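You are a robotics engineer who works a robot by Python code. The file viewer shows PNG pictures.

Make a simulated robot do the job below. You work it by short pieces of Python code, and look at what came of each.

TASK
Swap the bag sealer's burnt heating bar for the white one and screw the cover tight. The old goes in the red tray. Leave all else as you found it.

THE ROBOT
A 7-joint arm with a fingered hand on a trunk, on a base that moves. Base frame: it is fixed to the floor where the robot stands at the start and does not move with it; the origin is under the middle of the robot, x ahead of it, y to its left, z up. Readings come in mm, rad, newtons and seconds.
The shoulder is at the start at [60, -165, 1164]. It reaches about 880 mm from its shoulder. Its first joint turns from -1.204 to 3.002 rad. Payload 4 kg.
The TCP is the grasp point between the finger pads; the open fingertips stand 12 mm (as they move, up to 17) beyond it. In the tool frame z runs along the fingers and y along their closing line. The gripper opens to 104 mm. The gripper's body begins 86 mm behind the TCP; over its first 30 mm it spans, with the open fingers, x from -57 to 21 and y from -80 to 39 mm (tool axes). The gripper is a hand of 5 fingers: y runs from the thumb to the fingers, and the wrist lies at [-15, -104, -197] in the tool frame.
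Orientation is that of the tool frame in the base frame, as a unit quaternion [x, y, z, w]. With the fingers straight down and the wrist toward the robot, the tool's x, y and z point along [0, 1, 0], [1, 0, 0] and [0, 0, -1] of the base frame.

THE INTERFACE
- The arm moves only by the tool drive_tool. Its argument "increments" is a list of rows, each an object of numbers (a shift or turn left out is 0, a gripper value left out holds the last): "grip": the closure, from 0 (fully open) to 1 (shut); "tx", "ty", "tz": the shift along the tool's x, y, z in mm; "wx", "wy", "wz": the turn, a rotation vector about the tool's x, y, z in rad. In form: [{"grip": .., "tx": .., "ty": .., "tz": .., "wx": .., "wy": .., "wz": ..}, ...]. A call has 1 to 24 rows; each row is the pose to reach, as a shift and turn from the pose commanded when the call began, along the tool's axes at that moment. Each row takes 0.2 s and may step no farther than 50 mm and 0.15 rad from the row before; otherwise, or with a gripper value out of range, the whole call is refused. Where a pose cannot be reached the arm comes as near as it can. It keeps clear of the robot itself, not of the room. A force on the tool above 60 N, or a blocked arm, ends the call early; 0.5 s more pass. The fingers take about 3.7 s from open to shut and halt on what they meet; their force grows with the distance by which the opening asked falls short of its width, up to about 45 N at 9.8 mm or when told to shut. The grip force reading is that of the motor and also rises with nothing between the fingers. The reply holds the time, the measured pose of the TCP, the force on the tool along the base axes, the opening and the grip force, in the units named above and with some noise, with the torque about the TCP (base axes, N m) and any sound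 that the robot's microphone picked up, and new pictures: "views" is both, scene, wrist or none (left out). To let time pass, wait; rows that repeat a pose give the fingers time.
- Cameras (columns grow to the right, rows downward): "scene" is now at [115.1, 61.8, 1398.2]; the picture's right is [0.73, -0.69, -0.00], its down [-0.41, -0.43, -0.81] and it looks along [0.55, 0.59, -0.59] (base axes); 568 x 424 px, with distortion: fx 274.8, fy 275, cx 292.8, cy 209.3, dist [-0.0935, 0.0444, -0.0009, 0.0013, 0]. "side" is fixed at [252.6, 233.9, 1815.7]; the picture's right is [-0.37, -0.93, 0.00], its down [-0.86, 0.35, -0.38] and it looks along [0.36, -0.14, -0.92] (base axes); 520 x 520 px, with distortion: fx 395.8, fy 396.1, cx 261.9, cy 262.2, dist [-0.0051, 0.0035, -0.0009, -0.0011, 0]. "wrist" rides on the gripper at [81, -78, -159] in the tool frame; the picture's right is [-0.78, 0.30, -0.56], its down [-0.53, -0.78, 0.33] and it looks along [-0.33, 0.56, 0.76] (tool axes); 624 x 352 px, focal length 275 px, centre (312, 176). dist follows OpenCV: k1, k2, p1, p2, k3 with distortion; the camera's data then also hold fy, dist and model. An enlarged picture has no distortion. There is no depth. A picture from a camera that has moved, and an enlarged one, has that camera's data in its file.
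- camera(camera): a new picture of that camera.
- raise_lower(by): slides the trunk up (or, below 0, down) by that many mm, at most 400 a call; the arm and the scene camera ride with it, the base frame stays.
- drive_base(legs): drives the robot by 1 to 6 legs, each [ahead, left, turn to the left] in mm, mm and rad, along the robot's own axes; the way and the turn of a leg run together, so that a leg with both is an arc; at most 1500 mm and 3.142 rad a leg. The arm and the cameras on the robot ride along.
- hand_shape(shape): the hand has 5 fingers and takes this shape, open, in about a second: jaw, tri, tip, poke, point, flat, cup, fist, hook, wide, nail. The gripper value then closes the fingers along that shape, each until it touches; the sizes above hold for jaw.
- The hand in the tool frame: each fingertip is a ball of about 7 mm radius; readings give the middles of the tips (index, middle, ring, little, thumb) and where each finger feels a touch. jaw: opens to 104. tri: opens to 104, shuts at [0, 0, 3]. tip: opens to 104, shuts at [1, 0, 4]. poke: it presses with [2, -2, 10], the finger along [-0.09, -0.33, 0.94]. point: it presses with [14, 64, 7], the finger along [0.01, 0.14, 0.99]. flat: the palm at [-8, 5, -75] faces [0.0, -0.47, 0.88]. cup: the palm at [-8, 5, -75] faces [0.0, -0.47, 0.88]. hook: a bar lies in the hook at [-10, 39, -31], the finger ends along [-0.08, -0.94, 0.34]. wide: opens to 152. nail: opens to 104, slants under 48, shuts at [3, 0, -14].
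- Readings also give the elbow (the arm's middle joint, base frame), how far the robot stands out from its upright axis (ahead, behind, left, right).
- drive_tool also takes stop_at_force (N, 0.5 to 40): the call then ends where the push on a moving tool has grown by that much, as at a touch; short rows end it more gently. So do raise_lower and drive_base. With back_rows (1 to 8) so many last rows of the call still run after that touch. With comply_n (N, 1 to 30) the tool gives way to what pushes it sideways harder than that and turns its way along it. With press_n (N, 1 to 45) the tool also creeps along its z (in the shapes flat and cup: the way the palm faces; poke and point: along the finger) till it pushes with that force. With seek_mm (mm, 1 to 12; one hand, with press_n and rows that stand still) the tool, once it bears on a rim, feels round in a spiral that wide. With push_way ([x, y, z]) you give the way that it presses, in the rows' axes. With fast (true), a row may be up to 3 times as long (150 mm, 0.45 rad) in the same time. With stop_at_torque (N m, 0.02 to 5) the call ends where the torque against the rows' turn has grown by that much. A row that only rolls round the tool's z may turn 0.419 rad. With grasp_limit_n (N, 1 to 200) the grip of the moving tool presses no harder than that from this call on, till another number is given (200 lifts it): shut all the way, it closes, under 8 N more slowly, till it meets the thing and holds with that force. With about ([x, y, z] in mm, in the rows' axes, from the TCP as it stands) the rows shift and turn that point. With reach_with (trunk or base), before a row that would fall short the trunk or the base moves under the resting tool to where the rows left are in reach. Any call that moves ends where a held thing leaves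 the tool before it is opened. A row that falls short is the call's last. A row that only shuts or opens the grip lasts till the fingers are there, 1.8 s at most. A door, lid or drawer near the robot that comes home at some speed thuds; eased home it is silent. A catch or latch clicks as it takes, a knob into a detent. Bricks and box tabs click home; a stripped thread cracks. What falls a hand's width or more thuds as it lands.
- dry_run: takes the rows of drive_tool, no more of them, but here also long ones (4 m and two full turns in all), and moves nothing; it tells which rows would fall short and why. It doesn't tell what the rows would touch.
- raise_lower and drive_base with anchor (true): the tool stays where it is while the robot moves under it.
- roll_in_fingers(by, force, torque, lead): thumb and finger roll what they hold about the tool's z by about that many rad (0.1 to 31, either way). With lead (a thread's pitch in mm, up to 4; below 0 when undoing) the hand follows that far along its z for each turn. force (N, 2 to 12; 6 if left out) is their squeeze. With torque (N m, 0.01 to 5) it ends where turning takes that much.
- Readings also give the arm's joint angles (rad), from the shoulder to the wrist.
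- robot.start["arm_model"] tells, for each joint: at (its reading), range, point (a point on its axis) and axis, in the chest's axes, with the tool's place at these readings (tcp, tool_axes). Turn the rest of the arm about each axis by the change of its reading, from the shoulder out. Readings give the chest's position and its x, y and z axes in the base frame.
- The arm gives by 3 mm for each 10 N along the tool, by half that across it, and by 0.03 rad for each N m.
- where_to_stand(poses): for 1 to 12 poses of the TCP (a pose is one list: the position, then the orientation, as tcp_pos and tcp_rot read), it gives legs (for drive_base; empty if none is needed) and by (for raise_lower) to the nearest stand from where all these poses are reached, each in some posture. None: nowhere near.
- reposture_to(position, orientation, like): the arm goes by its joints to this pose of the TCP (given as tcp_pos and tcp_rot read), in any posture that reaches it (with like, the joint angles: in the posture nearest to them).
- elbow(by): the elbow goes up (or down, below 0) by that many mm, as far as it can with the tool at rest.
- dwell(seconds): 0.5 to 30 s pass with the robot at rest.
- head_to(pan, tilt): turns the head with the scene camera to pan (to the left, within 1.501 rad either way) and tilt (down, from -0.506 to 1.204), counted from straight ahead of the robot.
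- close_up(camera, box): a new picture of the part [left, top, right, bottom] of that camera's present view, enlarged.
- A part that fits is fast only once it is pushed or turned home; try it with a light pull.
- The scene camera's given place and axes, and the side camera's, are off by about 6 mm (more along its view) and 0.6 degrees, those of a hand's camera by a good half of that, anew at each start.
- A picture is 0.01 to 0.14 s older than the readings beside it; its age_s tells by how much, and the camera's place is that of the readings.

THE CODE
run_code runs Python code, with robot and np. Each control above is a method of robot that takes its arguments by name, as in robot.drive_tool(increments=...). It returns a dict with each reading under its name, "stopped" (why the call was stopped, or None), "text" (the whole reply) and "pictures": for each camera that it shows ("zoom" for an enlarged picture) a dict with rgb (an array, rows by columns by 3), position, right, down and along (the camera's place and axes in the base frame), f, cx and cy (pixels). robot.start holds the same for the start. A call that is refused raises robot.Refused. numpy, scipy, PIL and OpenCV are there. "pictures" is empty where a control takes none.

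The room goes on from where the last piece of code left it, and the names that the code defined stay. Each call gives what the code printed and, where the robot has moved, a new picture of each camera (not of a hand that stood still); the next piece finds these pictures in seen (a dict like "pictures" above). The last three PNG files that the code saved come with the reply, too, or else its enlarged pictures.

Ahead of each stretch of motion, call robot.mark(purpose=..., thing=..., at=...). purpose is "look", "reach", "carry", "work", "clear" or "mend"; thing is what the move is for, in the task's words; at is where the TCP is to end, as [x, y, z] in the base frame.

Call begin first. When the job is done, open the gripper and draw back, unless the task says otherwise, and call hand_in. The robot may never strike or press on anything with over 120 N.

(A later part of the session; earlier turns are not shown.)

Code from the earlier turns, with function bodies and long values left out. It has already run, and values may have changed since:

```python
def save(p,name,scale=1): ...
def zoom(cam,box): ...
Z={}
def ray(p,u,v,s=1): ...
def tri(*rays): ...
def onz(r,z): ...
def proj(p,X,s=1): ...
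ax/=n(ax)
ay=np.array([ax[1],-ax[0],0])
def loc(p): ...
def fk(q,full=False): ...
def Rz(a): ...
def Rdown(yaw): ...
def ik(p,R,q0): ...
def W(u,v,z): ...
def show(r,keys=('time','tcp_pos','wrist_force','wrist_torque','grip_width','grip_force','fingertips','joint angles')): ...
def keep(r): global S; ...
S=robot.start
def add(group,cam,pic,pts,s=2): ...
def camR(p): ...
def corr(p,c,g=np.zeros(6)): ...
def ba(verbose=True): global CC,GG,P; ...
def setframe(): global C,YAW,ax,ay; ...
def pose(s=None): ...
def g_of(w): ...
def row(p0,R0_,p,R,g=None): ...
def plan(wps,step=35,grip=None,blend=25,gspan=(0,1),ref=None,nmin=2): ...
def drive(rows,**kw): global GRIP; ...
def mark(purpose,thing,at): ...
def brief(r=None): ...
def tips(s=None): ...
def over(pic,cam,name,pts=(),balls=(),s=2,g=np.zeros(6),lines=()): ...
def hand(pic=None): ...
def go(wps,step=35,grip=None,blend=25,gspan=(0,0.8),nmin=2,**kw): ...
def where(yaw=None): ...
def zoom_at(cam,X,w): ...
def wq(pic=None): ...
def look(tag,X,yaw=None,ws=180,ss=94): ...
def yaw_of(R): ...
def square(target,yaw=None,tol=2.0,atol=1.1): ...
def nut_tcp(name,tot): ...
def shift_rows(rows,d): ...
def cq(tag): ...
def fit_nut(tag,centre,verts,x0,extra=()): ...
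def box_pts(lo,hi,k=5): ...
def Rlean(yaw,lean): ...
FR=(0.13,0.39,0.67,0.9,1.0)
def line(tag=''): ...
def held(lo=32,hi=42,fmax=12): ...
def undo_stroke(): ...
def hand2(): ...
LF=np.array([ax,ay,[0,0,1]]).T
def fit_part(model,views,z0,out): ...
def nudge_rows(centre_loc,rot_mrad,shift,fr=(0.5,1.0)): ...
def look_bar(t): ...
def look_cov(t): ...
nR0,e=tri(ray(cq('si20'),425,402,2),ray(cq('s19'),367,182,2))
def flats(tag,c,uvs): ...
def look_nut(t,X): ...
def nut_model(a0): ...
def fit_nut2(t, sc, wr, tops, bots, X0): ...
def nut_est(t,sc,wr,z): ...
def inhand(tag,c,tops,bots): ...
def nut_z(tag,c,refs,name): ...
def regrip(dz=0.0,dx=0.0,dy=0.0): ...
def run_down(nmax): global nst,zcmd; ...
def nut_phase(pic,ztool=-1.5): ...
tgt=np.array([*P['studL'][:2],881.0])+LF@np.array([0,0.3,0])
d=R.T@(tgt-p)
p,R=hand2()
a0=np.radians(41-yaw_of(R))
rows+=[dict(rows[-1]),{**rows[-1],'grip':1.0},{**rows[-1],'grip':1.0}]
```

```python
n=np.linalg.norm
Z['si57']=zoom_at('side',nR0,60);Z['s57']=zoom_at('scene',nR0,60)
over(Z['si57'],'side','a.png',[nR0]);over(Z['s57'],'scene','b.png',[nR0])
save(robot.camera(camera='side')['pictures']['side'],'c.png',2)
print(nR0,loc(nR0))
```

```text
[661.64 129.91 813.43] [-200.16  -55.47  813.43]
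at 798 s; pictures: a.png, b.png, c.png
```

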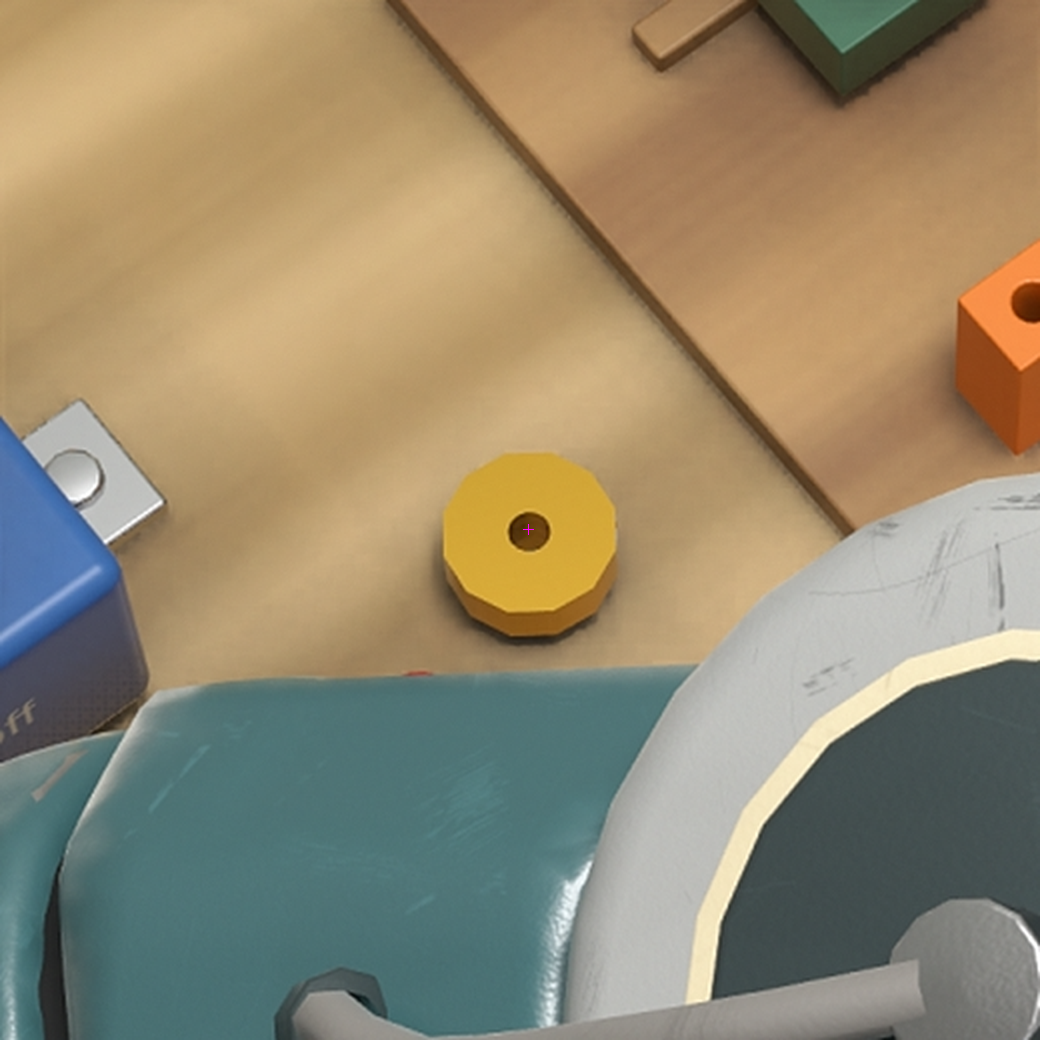

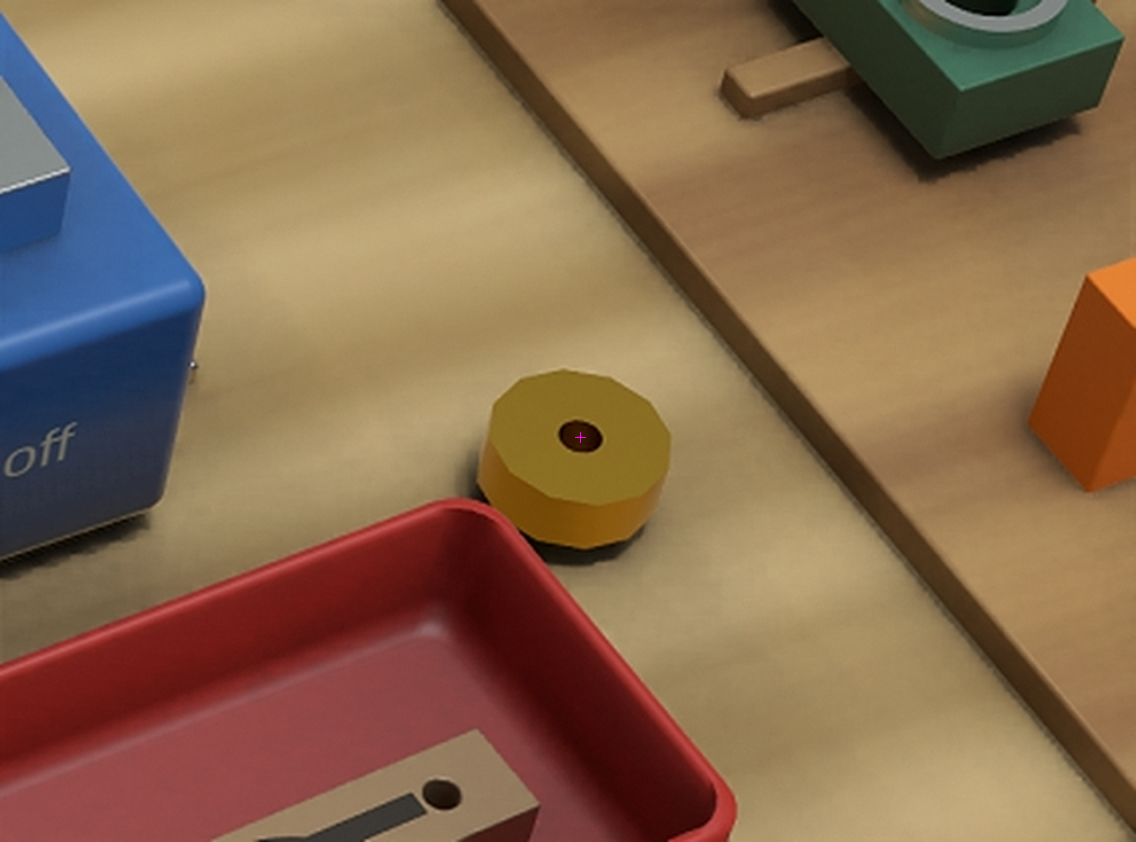

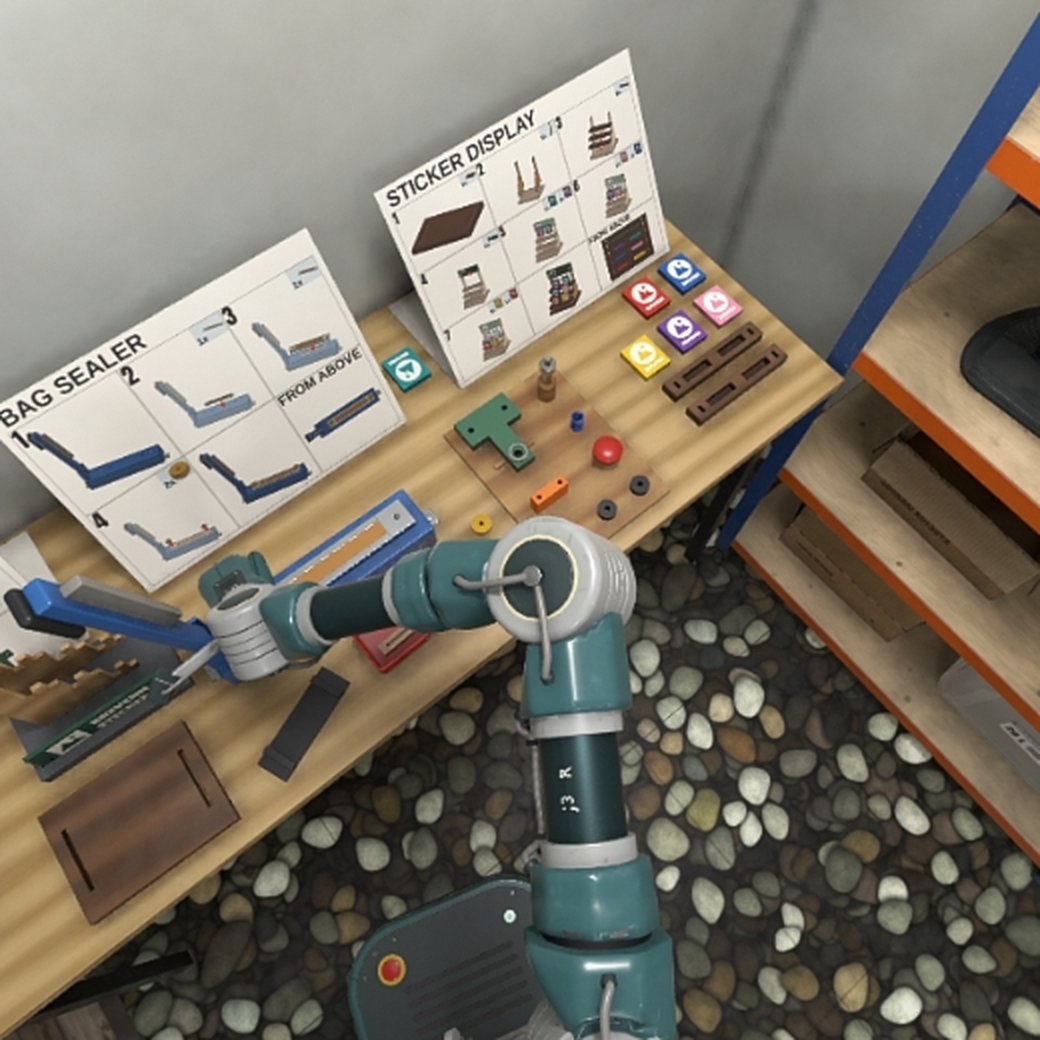

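```python
print(flats('si57',nR0,[(506,454),(549,452),(592,473),(615,511),(616,553),(596,589),(555,610),(511,612),(470,593),(444,555),(444,513),(466,477)]))
p,R=hand2()
yw=10
wps=[(np.r_[p[:2],918],None),(W(-185,-50,918),Rdown(yw)),(np.r_[nR0[:2],890],Rdown(yw)),(nR0+[0,0,22],Rdown(yw))]
rows=plan(wps,step=35,grip=g_of(42),blend=25,ref=hand2());print(len(rows))
print(robot.dry_run(increments=rows)['text'])
```

```text
(np.float64(10.07724852872245), np.float64(0.9184080820127319))
14
every row is in reach
fingertips at the last pose, as now bent (base frame): [[677.0, 133.0, 833.0], [660.0, 122.0, 896.0], [661.0, 105.0, 903.0], [661.0, 93.0, 908.0], [643.0, 124.0, 835.0]]
at 798 s; pictures: scene, wrist, side
```

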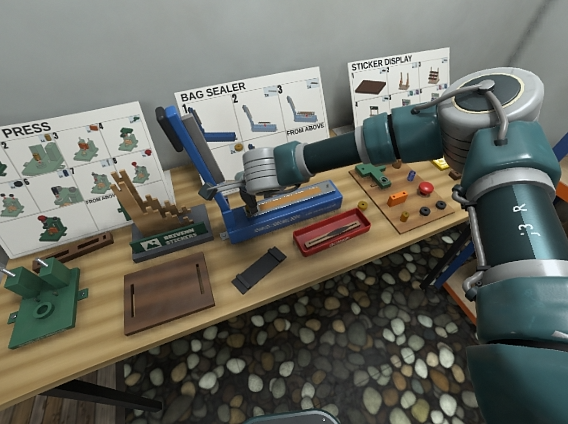

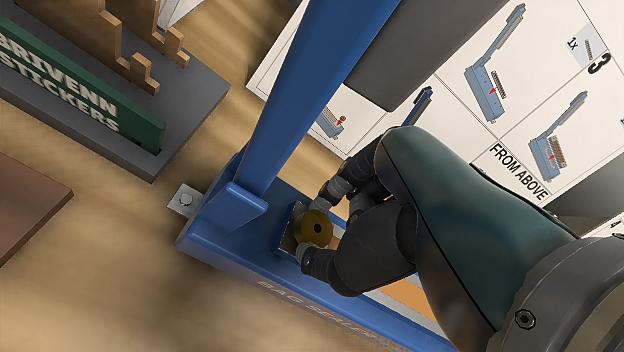

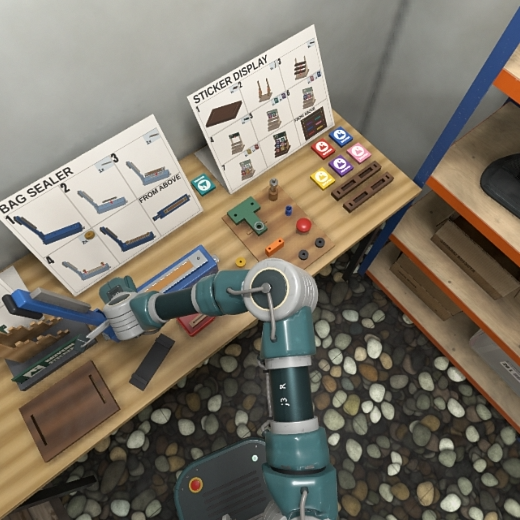

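```python
p,R=hand2()
mark('clear','left nut',np.r_[p[:2],918])
drive([{'grip':g_of(42)}],grasp_limit_n=8);line('open')
p,R=hand2()
mark('reach','right nut',nR0)
wps=[(np.r_[p[:2],918],None),(W(-185,-50,918),Rdown(yw)),(np.r_[nR0[:2],890],Rdown(yw)),(nR0+[0,0,22],Rdown(yw))]
drive(plan(wps,step=32,blend=16,ref=hand2()));brief()
Z['w58']=zoom('wrist',[220,170,400,271]);Z['s58']=zoom_at('scene',nR0,80);p,R=where(yw)
over(Z['w58'],'wrist','a.png',[nR0]);over(Z['s58'],'scene','b.png',[nR0])
Z['s58L']=zoom_at('scene',P['nutL'],70);over(Z['s58L'],'scene','c.png',[P[k] for k in ['nutL','covFL','covBL','covFLb']])
```

```text
open t 799.3 [626.  441.5 880.1] yaw 16.4 Ft [-0.1   0.23 -0.65] Tz -0.01 w 42.0 gf 0.0 [0.1, 27.5, 4.2] [-0.7, -28.9, 3.5] touch None  
time: 802.8
tcp_pos: [661.2, 130.7, 837.7]
tcp_rot: [0.641, 0.767, -0.003, 0.0]
wrist_force: [-0.4, -0.3, -0.3]
wrist_torque: [0.01, -0.02, 0.0]
grip_width: 42.5
grip_force: 0.1
fingertips: [[0.1, 27.5, 4.2], [-9.4, -3.2, -47.8], [-24.6, -7.2, -55.4], [-35.8, -8.5, -62.1], [-0.7, -28.9, 3.5]]
joint angles: [1.681, 0.967, -2.142, 1.553, -1.951, 0.529, -2.44]
joints allow a turn about the tool's z of: [2.793, 0.0]
chest position: [40.8, 400.4, 1170.9]
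  local [-199.27  -55.67  837.7 ] rot err [-0.28  0.21 -6.26] F tool [-0.22 -0.45  0.3 ]
hand [664.1  128.7  837.39] loc [-202.02  -53.46  837.39] rot [-0.15  0.02  0.24]
at 803 s; pictures: scene, wrist, side, a.png, b.png, c.png
```

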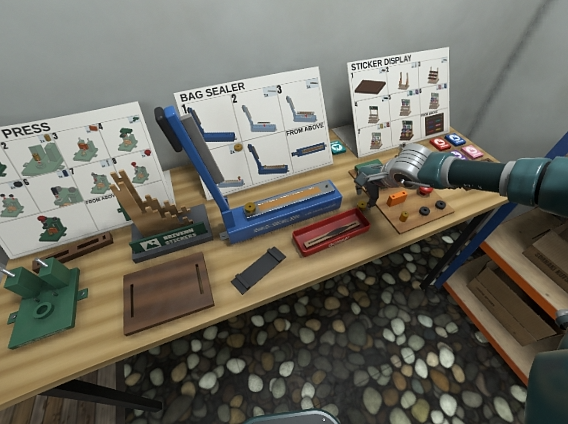

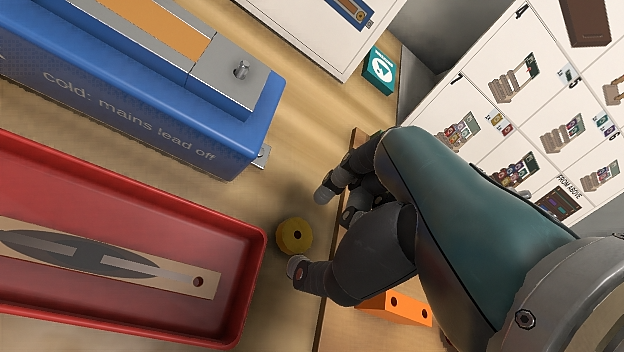

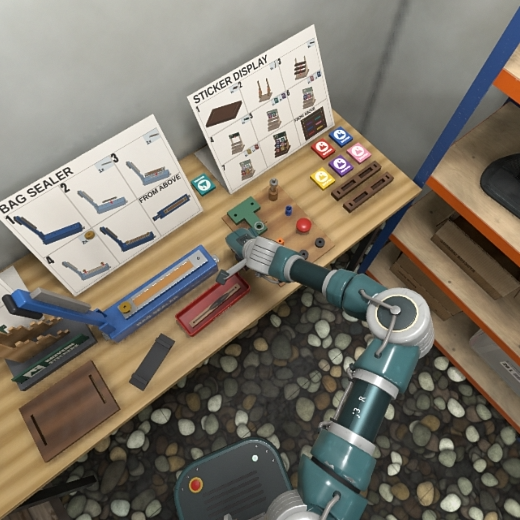

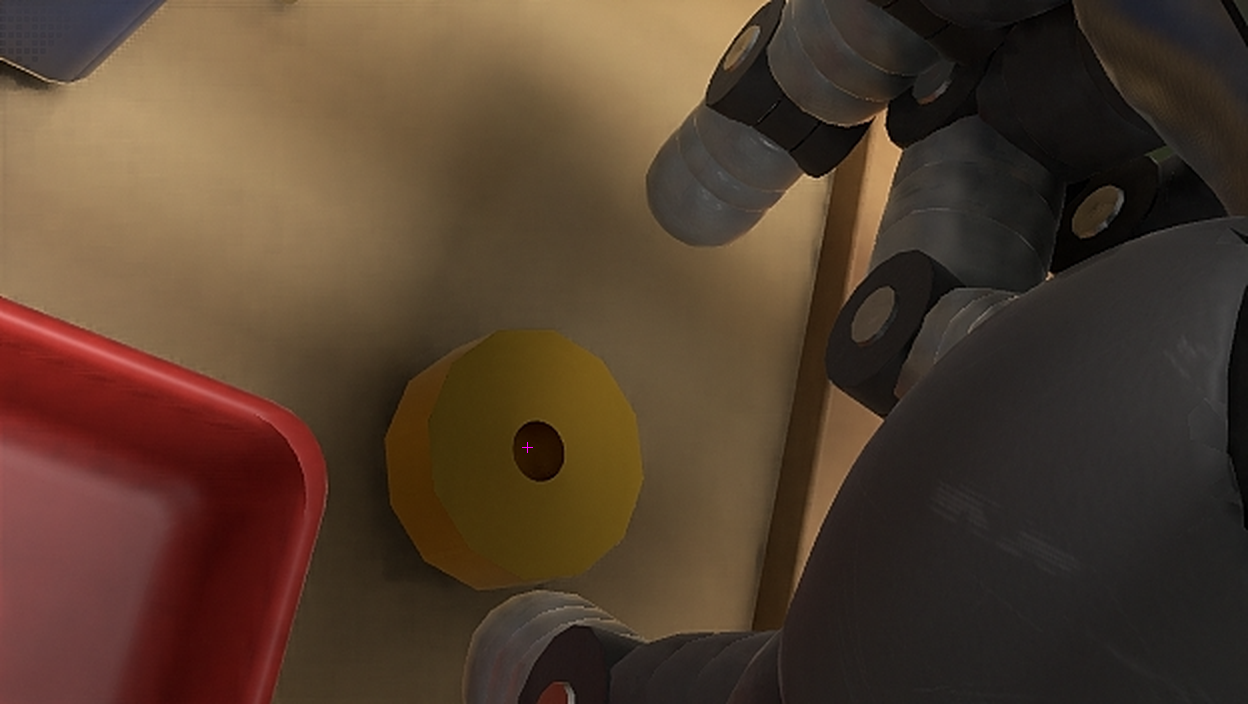

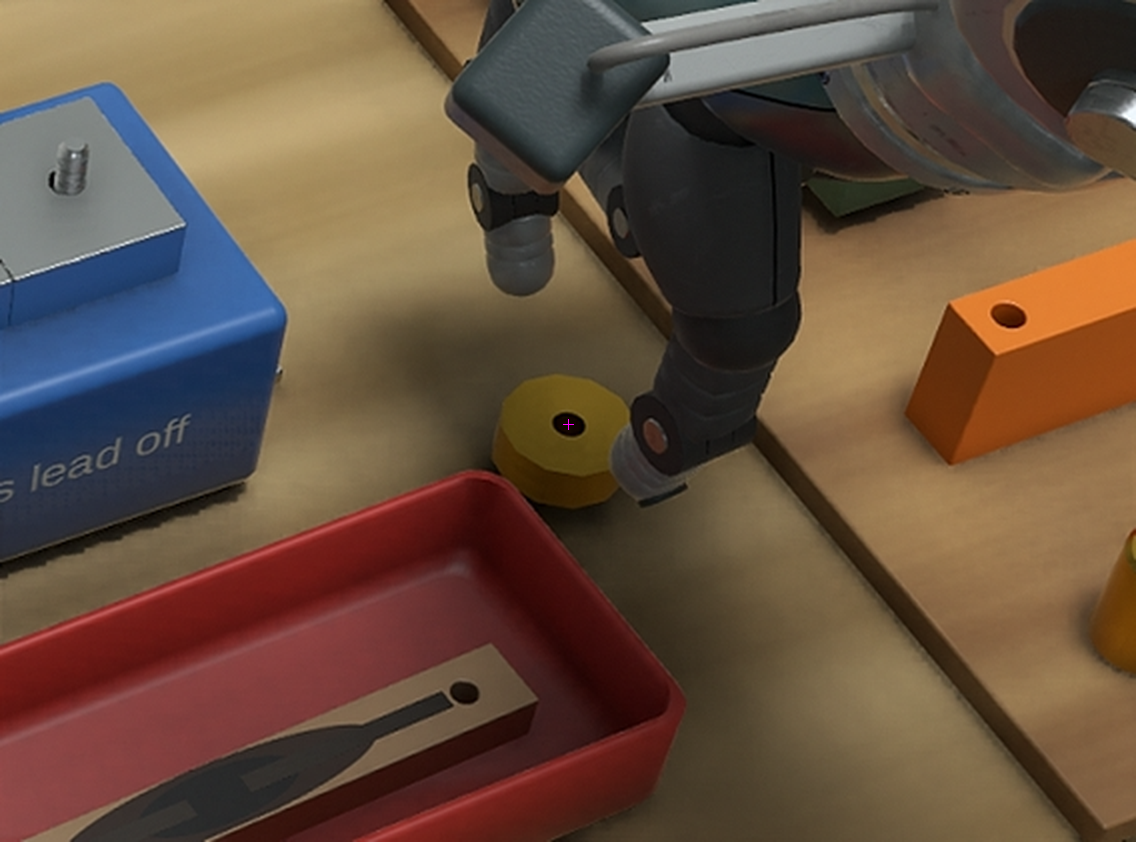

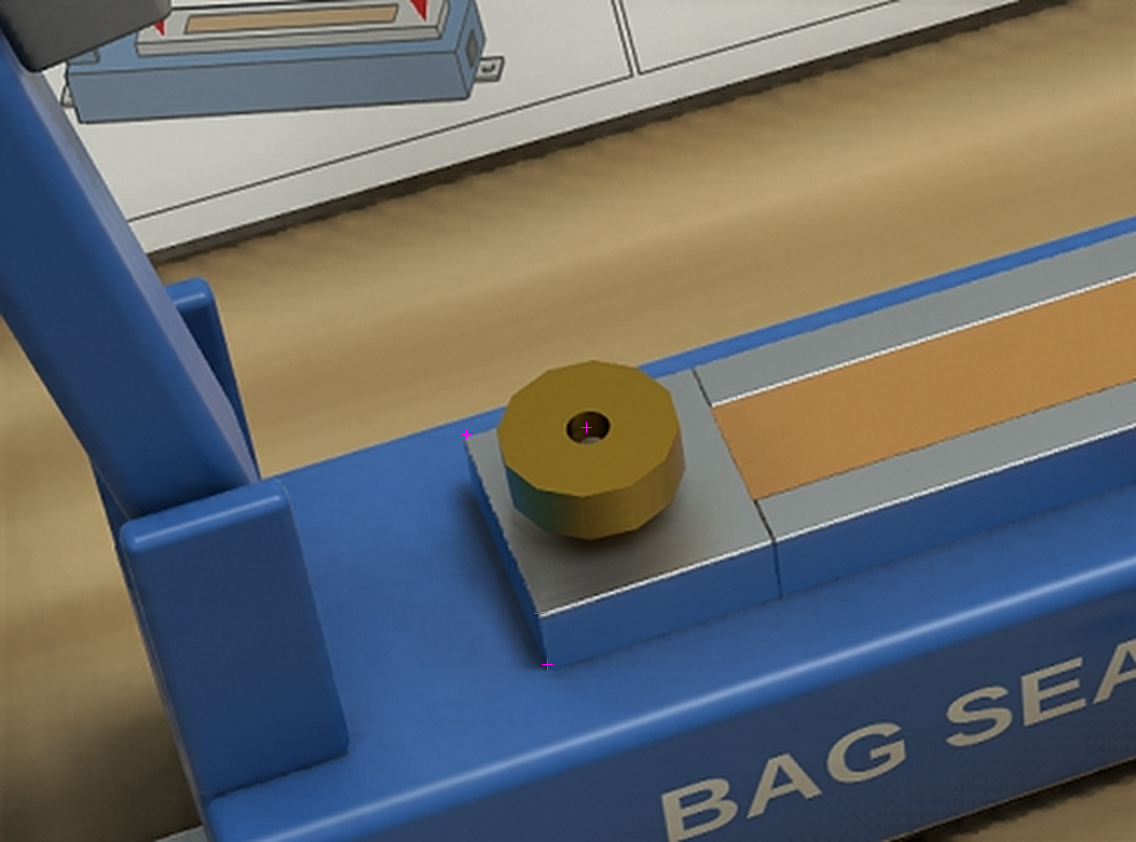

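```python
p,R=hand(Z['w58'])
X=onz(ray(cq('w58'),539,451,2),nR0[2]);print(X,R.T@(X-p))
ph,Rh=hand2()
off=R.T@(X-p)-np.array([0.7,0,-0.6]);print(off)
off[2]=min(off[2],23.3)
rows=[{'tx':off[0]*a,'ty':off[1]*a,'tz':off[2]*b} for a,b in ((0.4,0.2),(0.85,0.55),(1,0.85),(1,1))]
drive(rows,stop_at_force=6);line('down')
Z['w59']=zoom('wrist',[220,170,400,271]);Z['s59']=zoom_at('scene',nR0,80);p,R=where(yw)
over(Z['w59'],'wrist','a.png',[p+R@np.array([0.7,0,p[2]-nR0[2]])]);over(Z['s59'],'scene','b.png',[nR0])
```

```text
[662.22 128.49 813.43] [ 0.19 -1.87 23.96]
[-0.51 -1.87 24.56]
down t 804.2 [659.2 128.9 815. ] yaw 10.2 Ft [-0.34 -0.37 -0.5 ] Tz -0.04 w 42.5 gf 0.0 [0.1, 27.5, 4.2] [-0.7, -28.9, 3.5] touch None  
hand [660.14 127.08 813.56] loc [-202.44  -57.72  813.56] rot [-0.2   0.14  0.39]
at 804 s; pictures: scene, wrist, side, a.png, b.png
```

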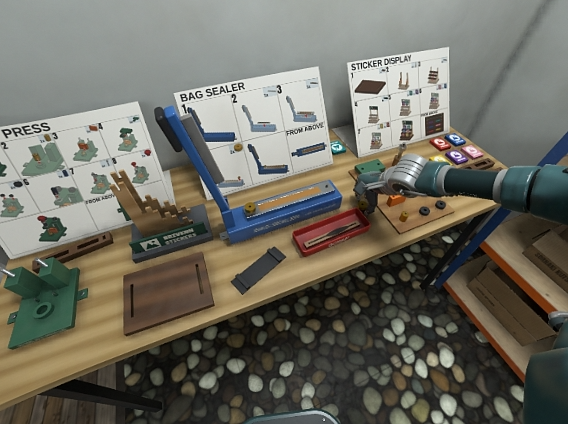

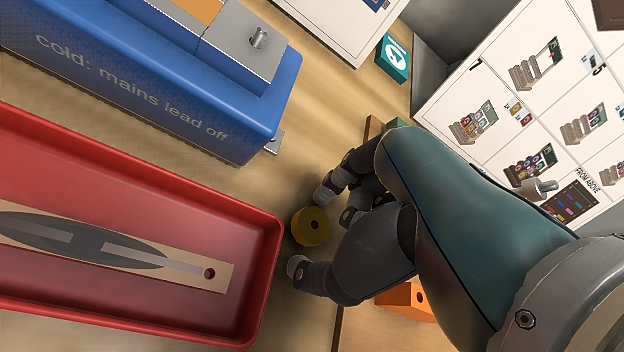

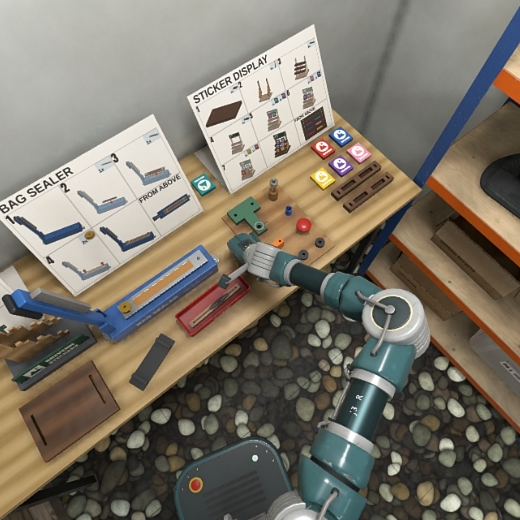

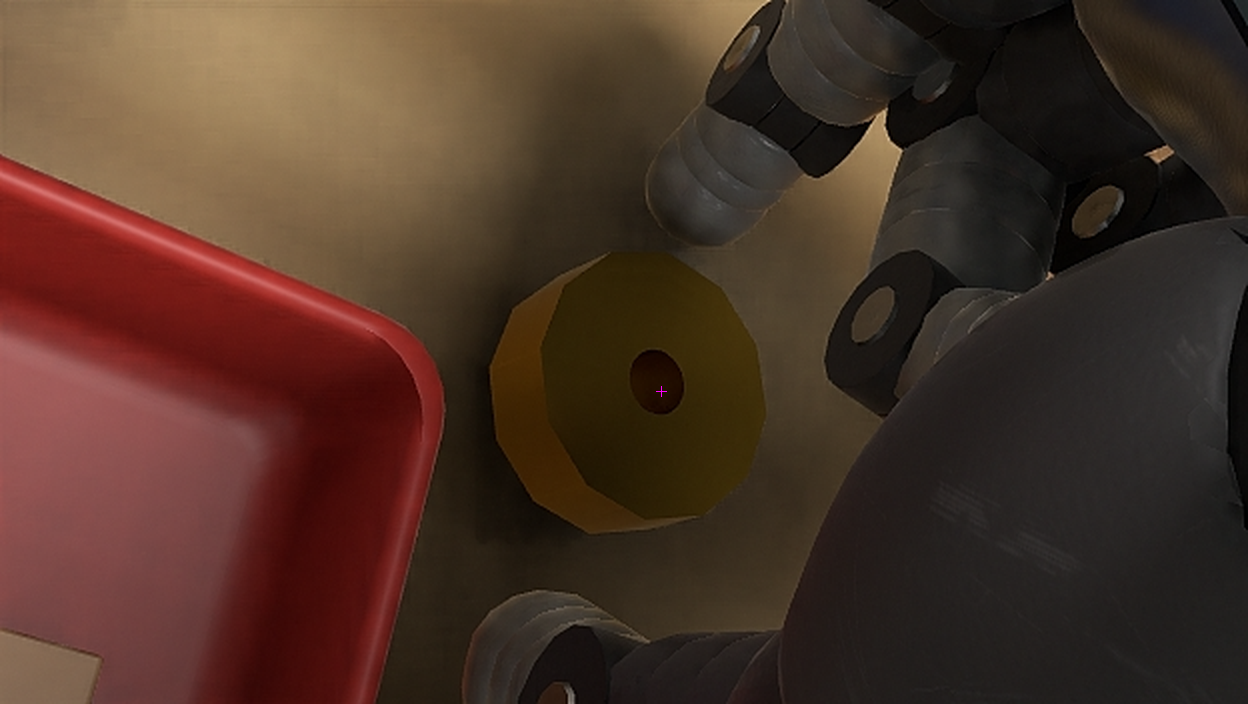

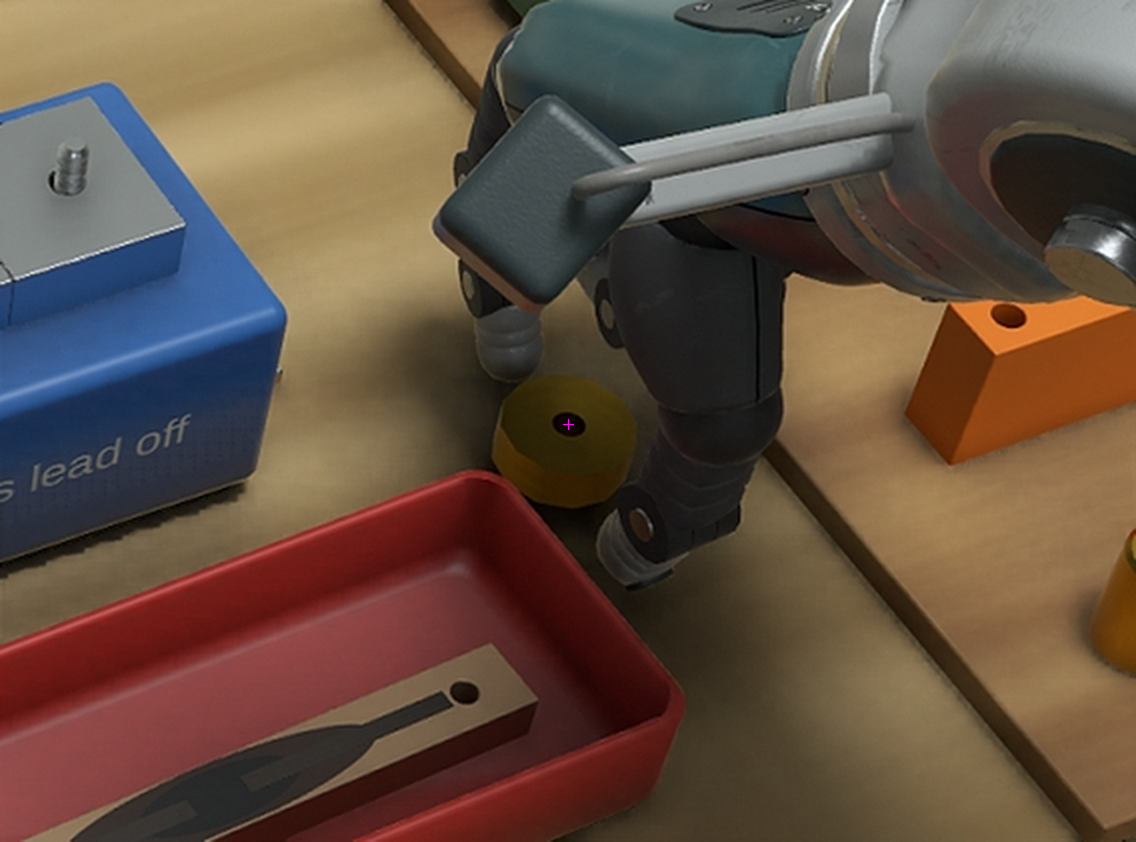

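```python
p,R=hand(Z['w59'])
X=onz(ray(cq('w59'),657,382,2),nR0[2]);print(X,R.T@(X-p))
drive([{'tx':0.6,'tz':0.6,'grip':g_of(38)},{'tx':0.6,'tz':0.6,'grip':1.0}],grasp_limit_n=8);line('pinch')
Z['w60']=zoom('wrist',[220,170,400,271]);Z['s60']=zoom_at('scene',nR0,80);p,R=where(yw)
over(Z['w60'],'wrist','a.png',[p+R@np.array([0.7,0,p[2]-nR0[2]])]);over(Z['s60'],'scene','b.png',[nR0])
```

```text
[660.56 128.7  813.43] [1.52 0.7  0.12]
pinch t 806.2 [657.9 129.4 813.6] yaw 10.2 Ft [ 0.36 -0.85 -0.4 ] Tz 0.03 w 24.2 gf 8.1 [-0.4, 15.0, 2.5] [-0.3, -20.3, 2.7] touch [[0.5, 12.4, 3.7], [0.3, -13.4, 1.7]]  
hand [660.29 129.84 812.39] loc [-199.84  -56.79  812.39] rot [-0.26  0.1   0.34]
at 806 s; pictures: scene, wrist, side, a.png, b.png
```

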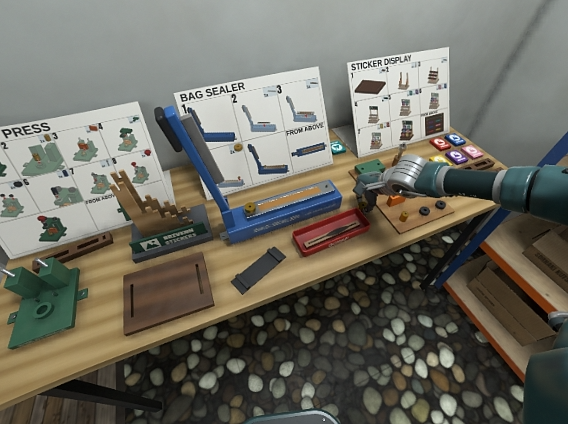

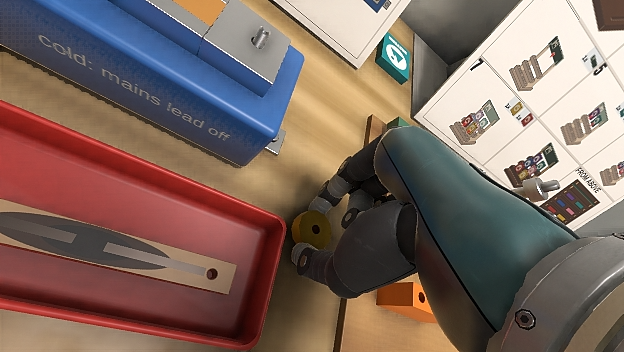

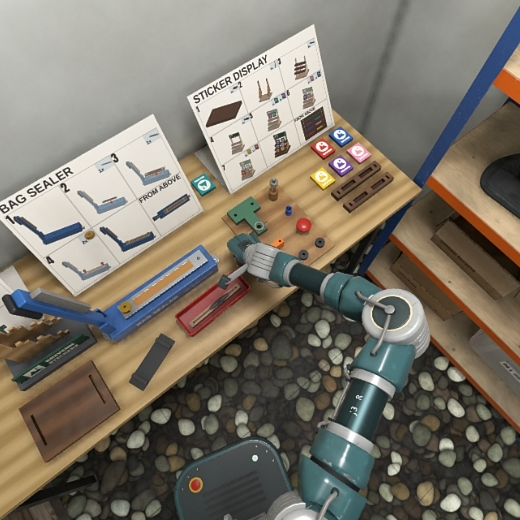

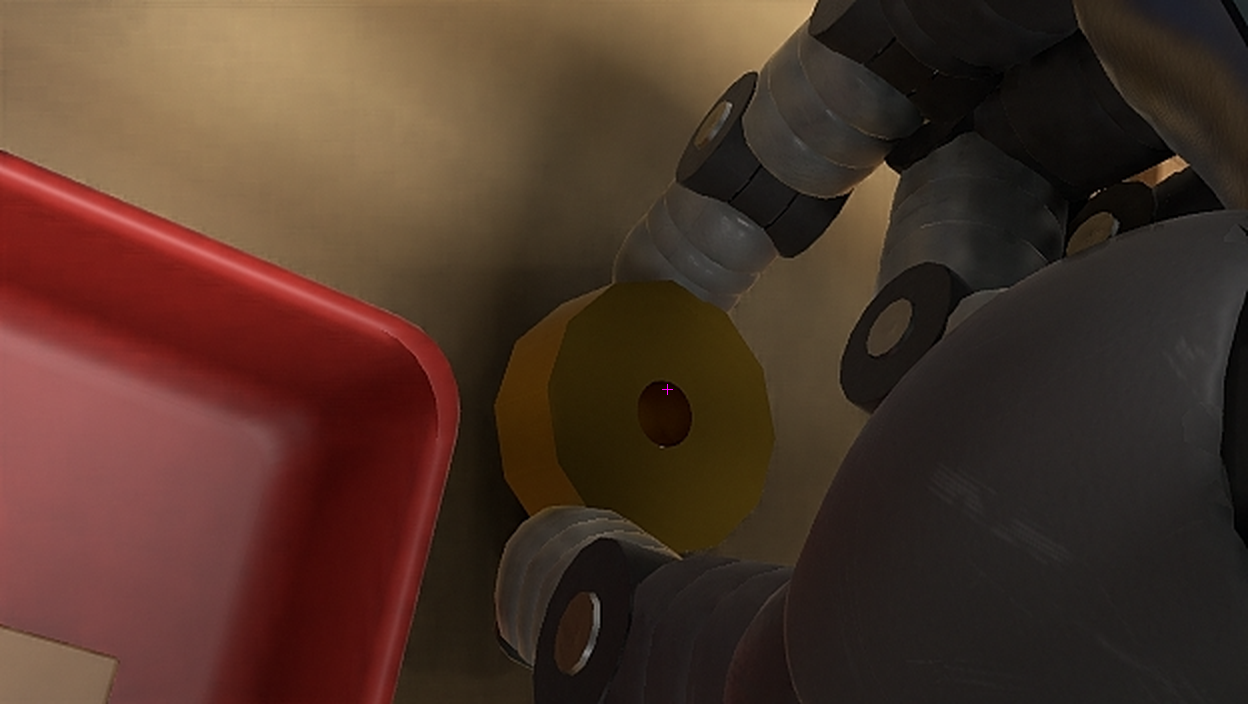

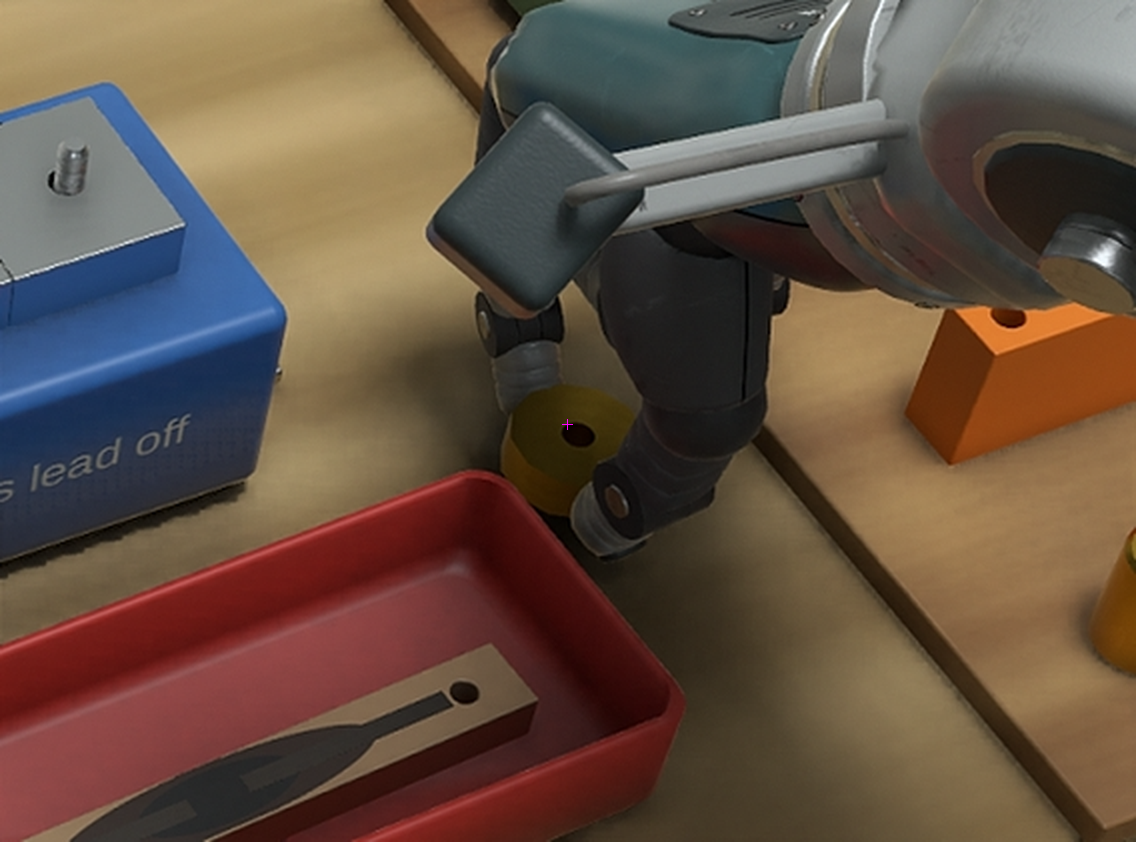

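```python
p,R=hand(Z['w60'])
X=onz(ray(cq('w60'),665,414,2),nR0[2]);nt=R.T@(X-p);print(nt)
Rt=Rdown(10);tgt=np.r_[P['nutR'][:2],897.5]-Rt@nt
mark('carry','right nut',np.r_[tgt[:2],886])
p,R=hand2()
wps=[(np.r_[p[:2],914],None),(np.r_[tgt[:2],914],Rt),(tgt,Rt)]
rows=plan(wps,step=16,blend=20,ref=hand2());print(len(rows))
drive(rows);line('carry');print(S['joint angles'] if 'joint angles' in S else '')
look_nut('61',P['nutR'])
```

```text
[ 0.12 -2.5  -1.03]
17
carry t 810.0 [689.8 233.3 897.2] yaw 9.7 Ft [-0.44 -0.38  0.7 ] Tz 0.04 w 24.2 gf 8.2 [-0.4, 15.0, 2.5] [0.4, -19.7, 1.8] touch [[0.6, 12.3, 4.2], [-0.9, -14.4, 1.8]]  
[1.768, 0.764, -2.091, 1.574, -1.965, 0.7, -2.234]
hand [692.63 232.22 897.41] loc [-110.84    3.27  897.41] rot [-0.13 -0.2   9.82]
at 810 s; pictures: scene, wrist, side, a.png, b.png
```

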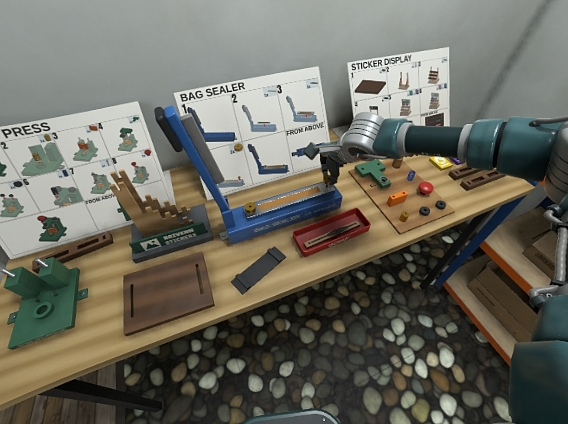

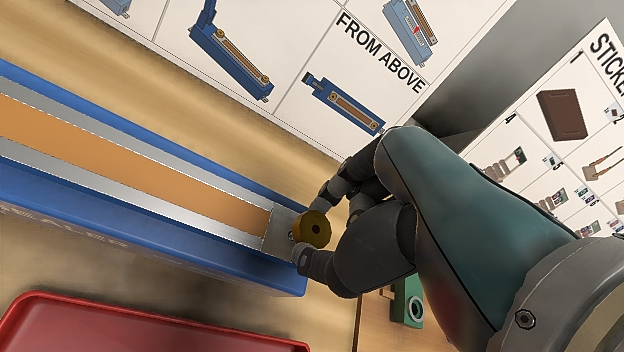

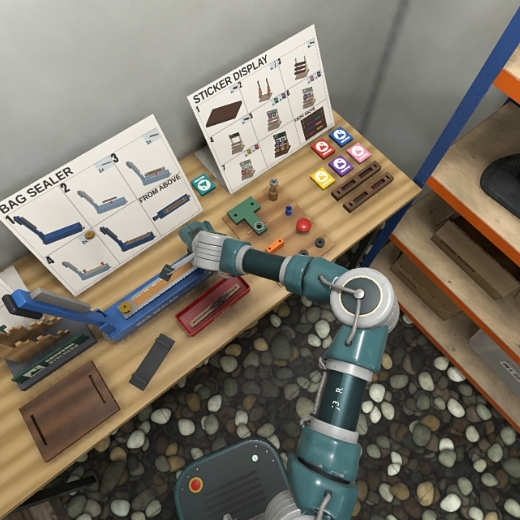

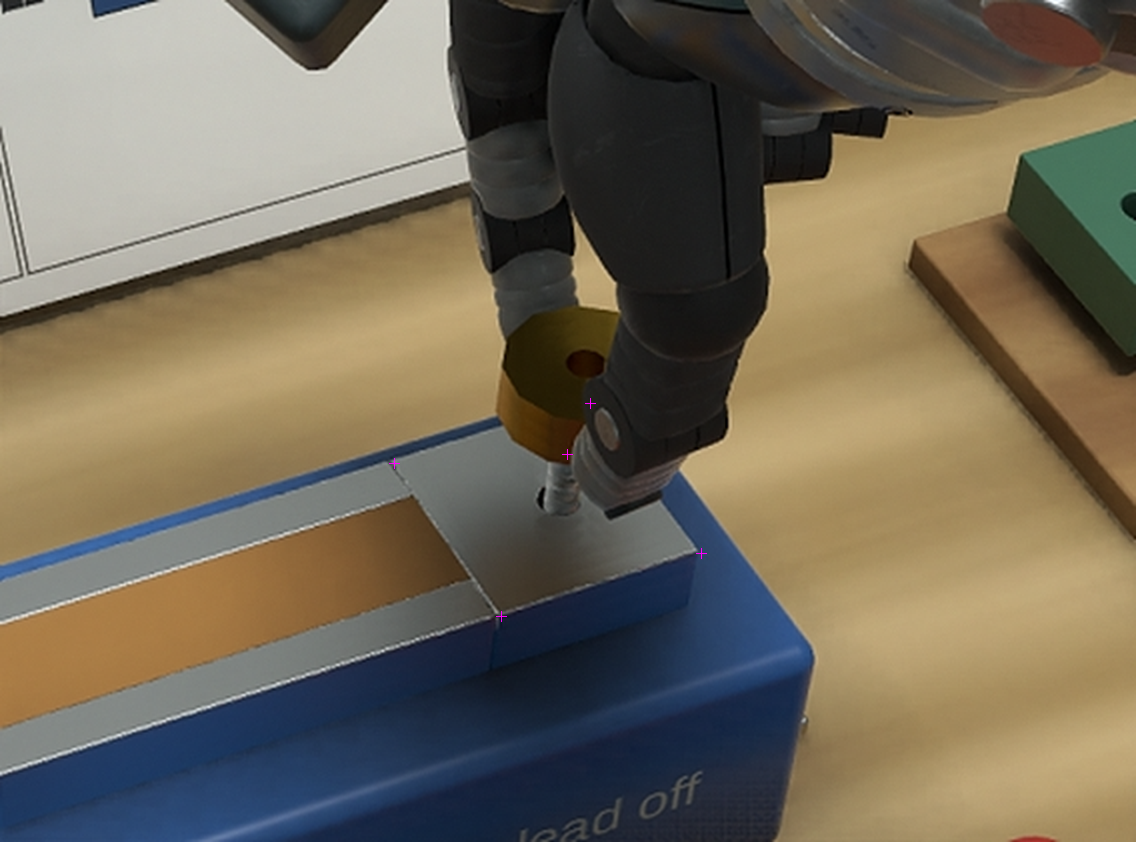

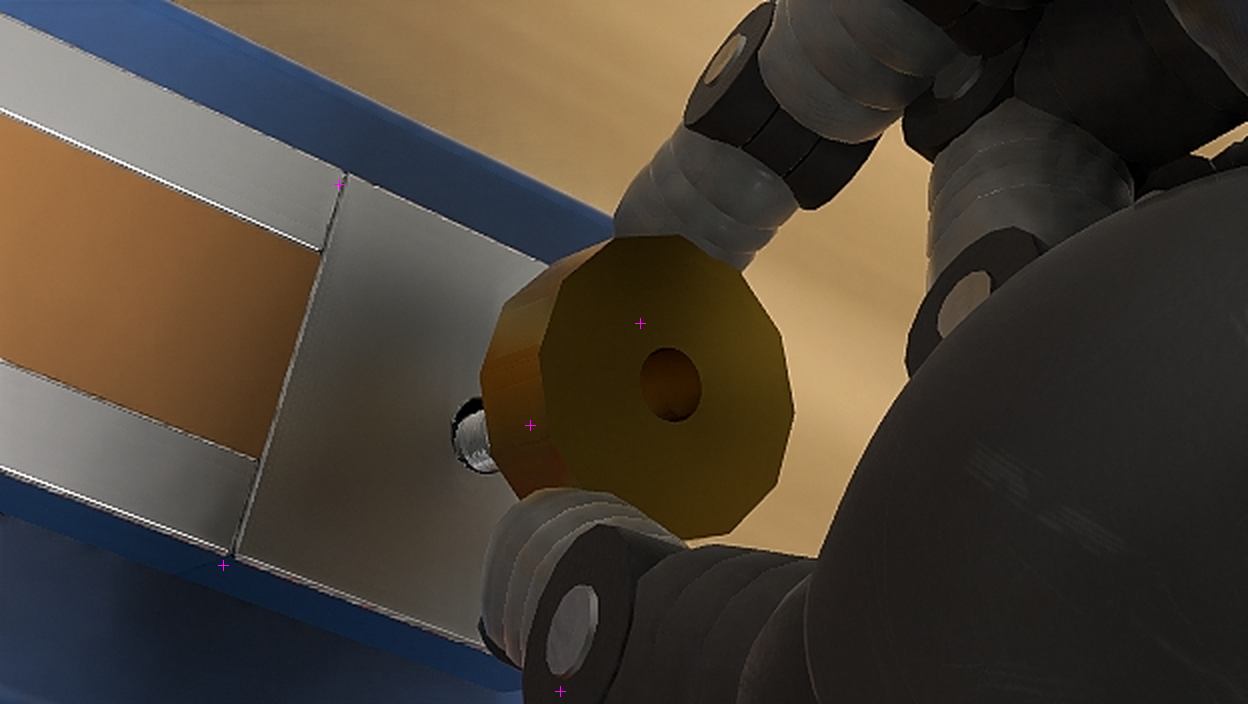

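```python
for z in (897,897.7,898.4,899):
    print(z,nut_est('61',{'c':(586,363),'nseamRB':(391,461),'nseamRF':(498,615),'ncovFR':(697,551)},{'c':(670.5,385),'nseamRB':(346,173),'nseamRF':(233,555)},z))
print(loc(P['nutR']),loc(P['studR']))
```

```text
897 [array([-109.95,    0.94,  897.  ]), array([-110.21,    0.15,  897.  ])]
897.7 [array([-109.53,    0.29,  897.7 ]), array([-109.79,   -0.16,  897.7 ])]
898.4 [array([-109.11,   -0.35,  898.4 ]), array([-109.36,   -0.47,  898.4 ])]
899 [array([-108.74,   -0.9 ,  899.  ]), array([-109.  ,   -0.73,  899.  ])]
[-108.26    0.    882.53] [-107.96   -0.09  878.63]
at 810 s; pictures: none, as the robot has not moved
```

```python
p,R=hand2()
d=R.T@(ax*0.8+ay*0.3)
rows=[{'tx':d[0]*a,'ty':d[1]*a,'tz':b} for a,b in ((0.6,1.5),(1,3.2),(1,5),(1,6.5),(1,8),(1,9.5),(1,11),(1,12.5))]
drive(rows,stop_at_force=3.5);line('lower')
look_nut('62',P['nutR'])
```

```text
lower t 812.0 [692.4 234.8 890.8] yaw 9.8 Ft [-0.12  0.09 -0.7 ] Tz 0.0 w 24.5 gf 8.0 [0.1, 17.2, 2.7] [-0.1, -19.1, 2.1] touch [[0.6, 12.1, 3.3], [0.4, -14.2, 2.8]] stopped in row 7: the force on the tool changed by as much as was asked; the commanded pose now lies on the row's line, as far along as the tool got 
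hand [693.8  235.26 891.59] loc [-108.26    5.26  891.59] rot [-0.19 -0.2   9.95]
at 812 s; pictures: scene, wrist, side, a.png, b.png
```

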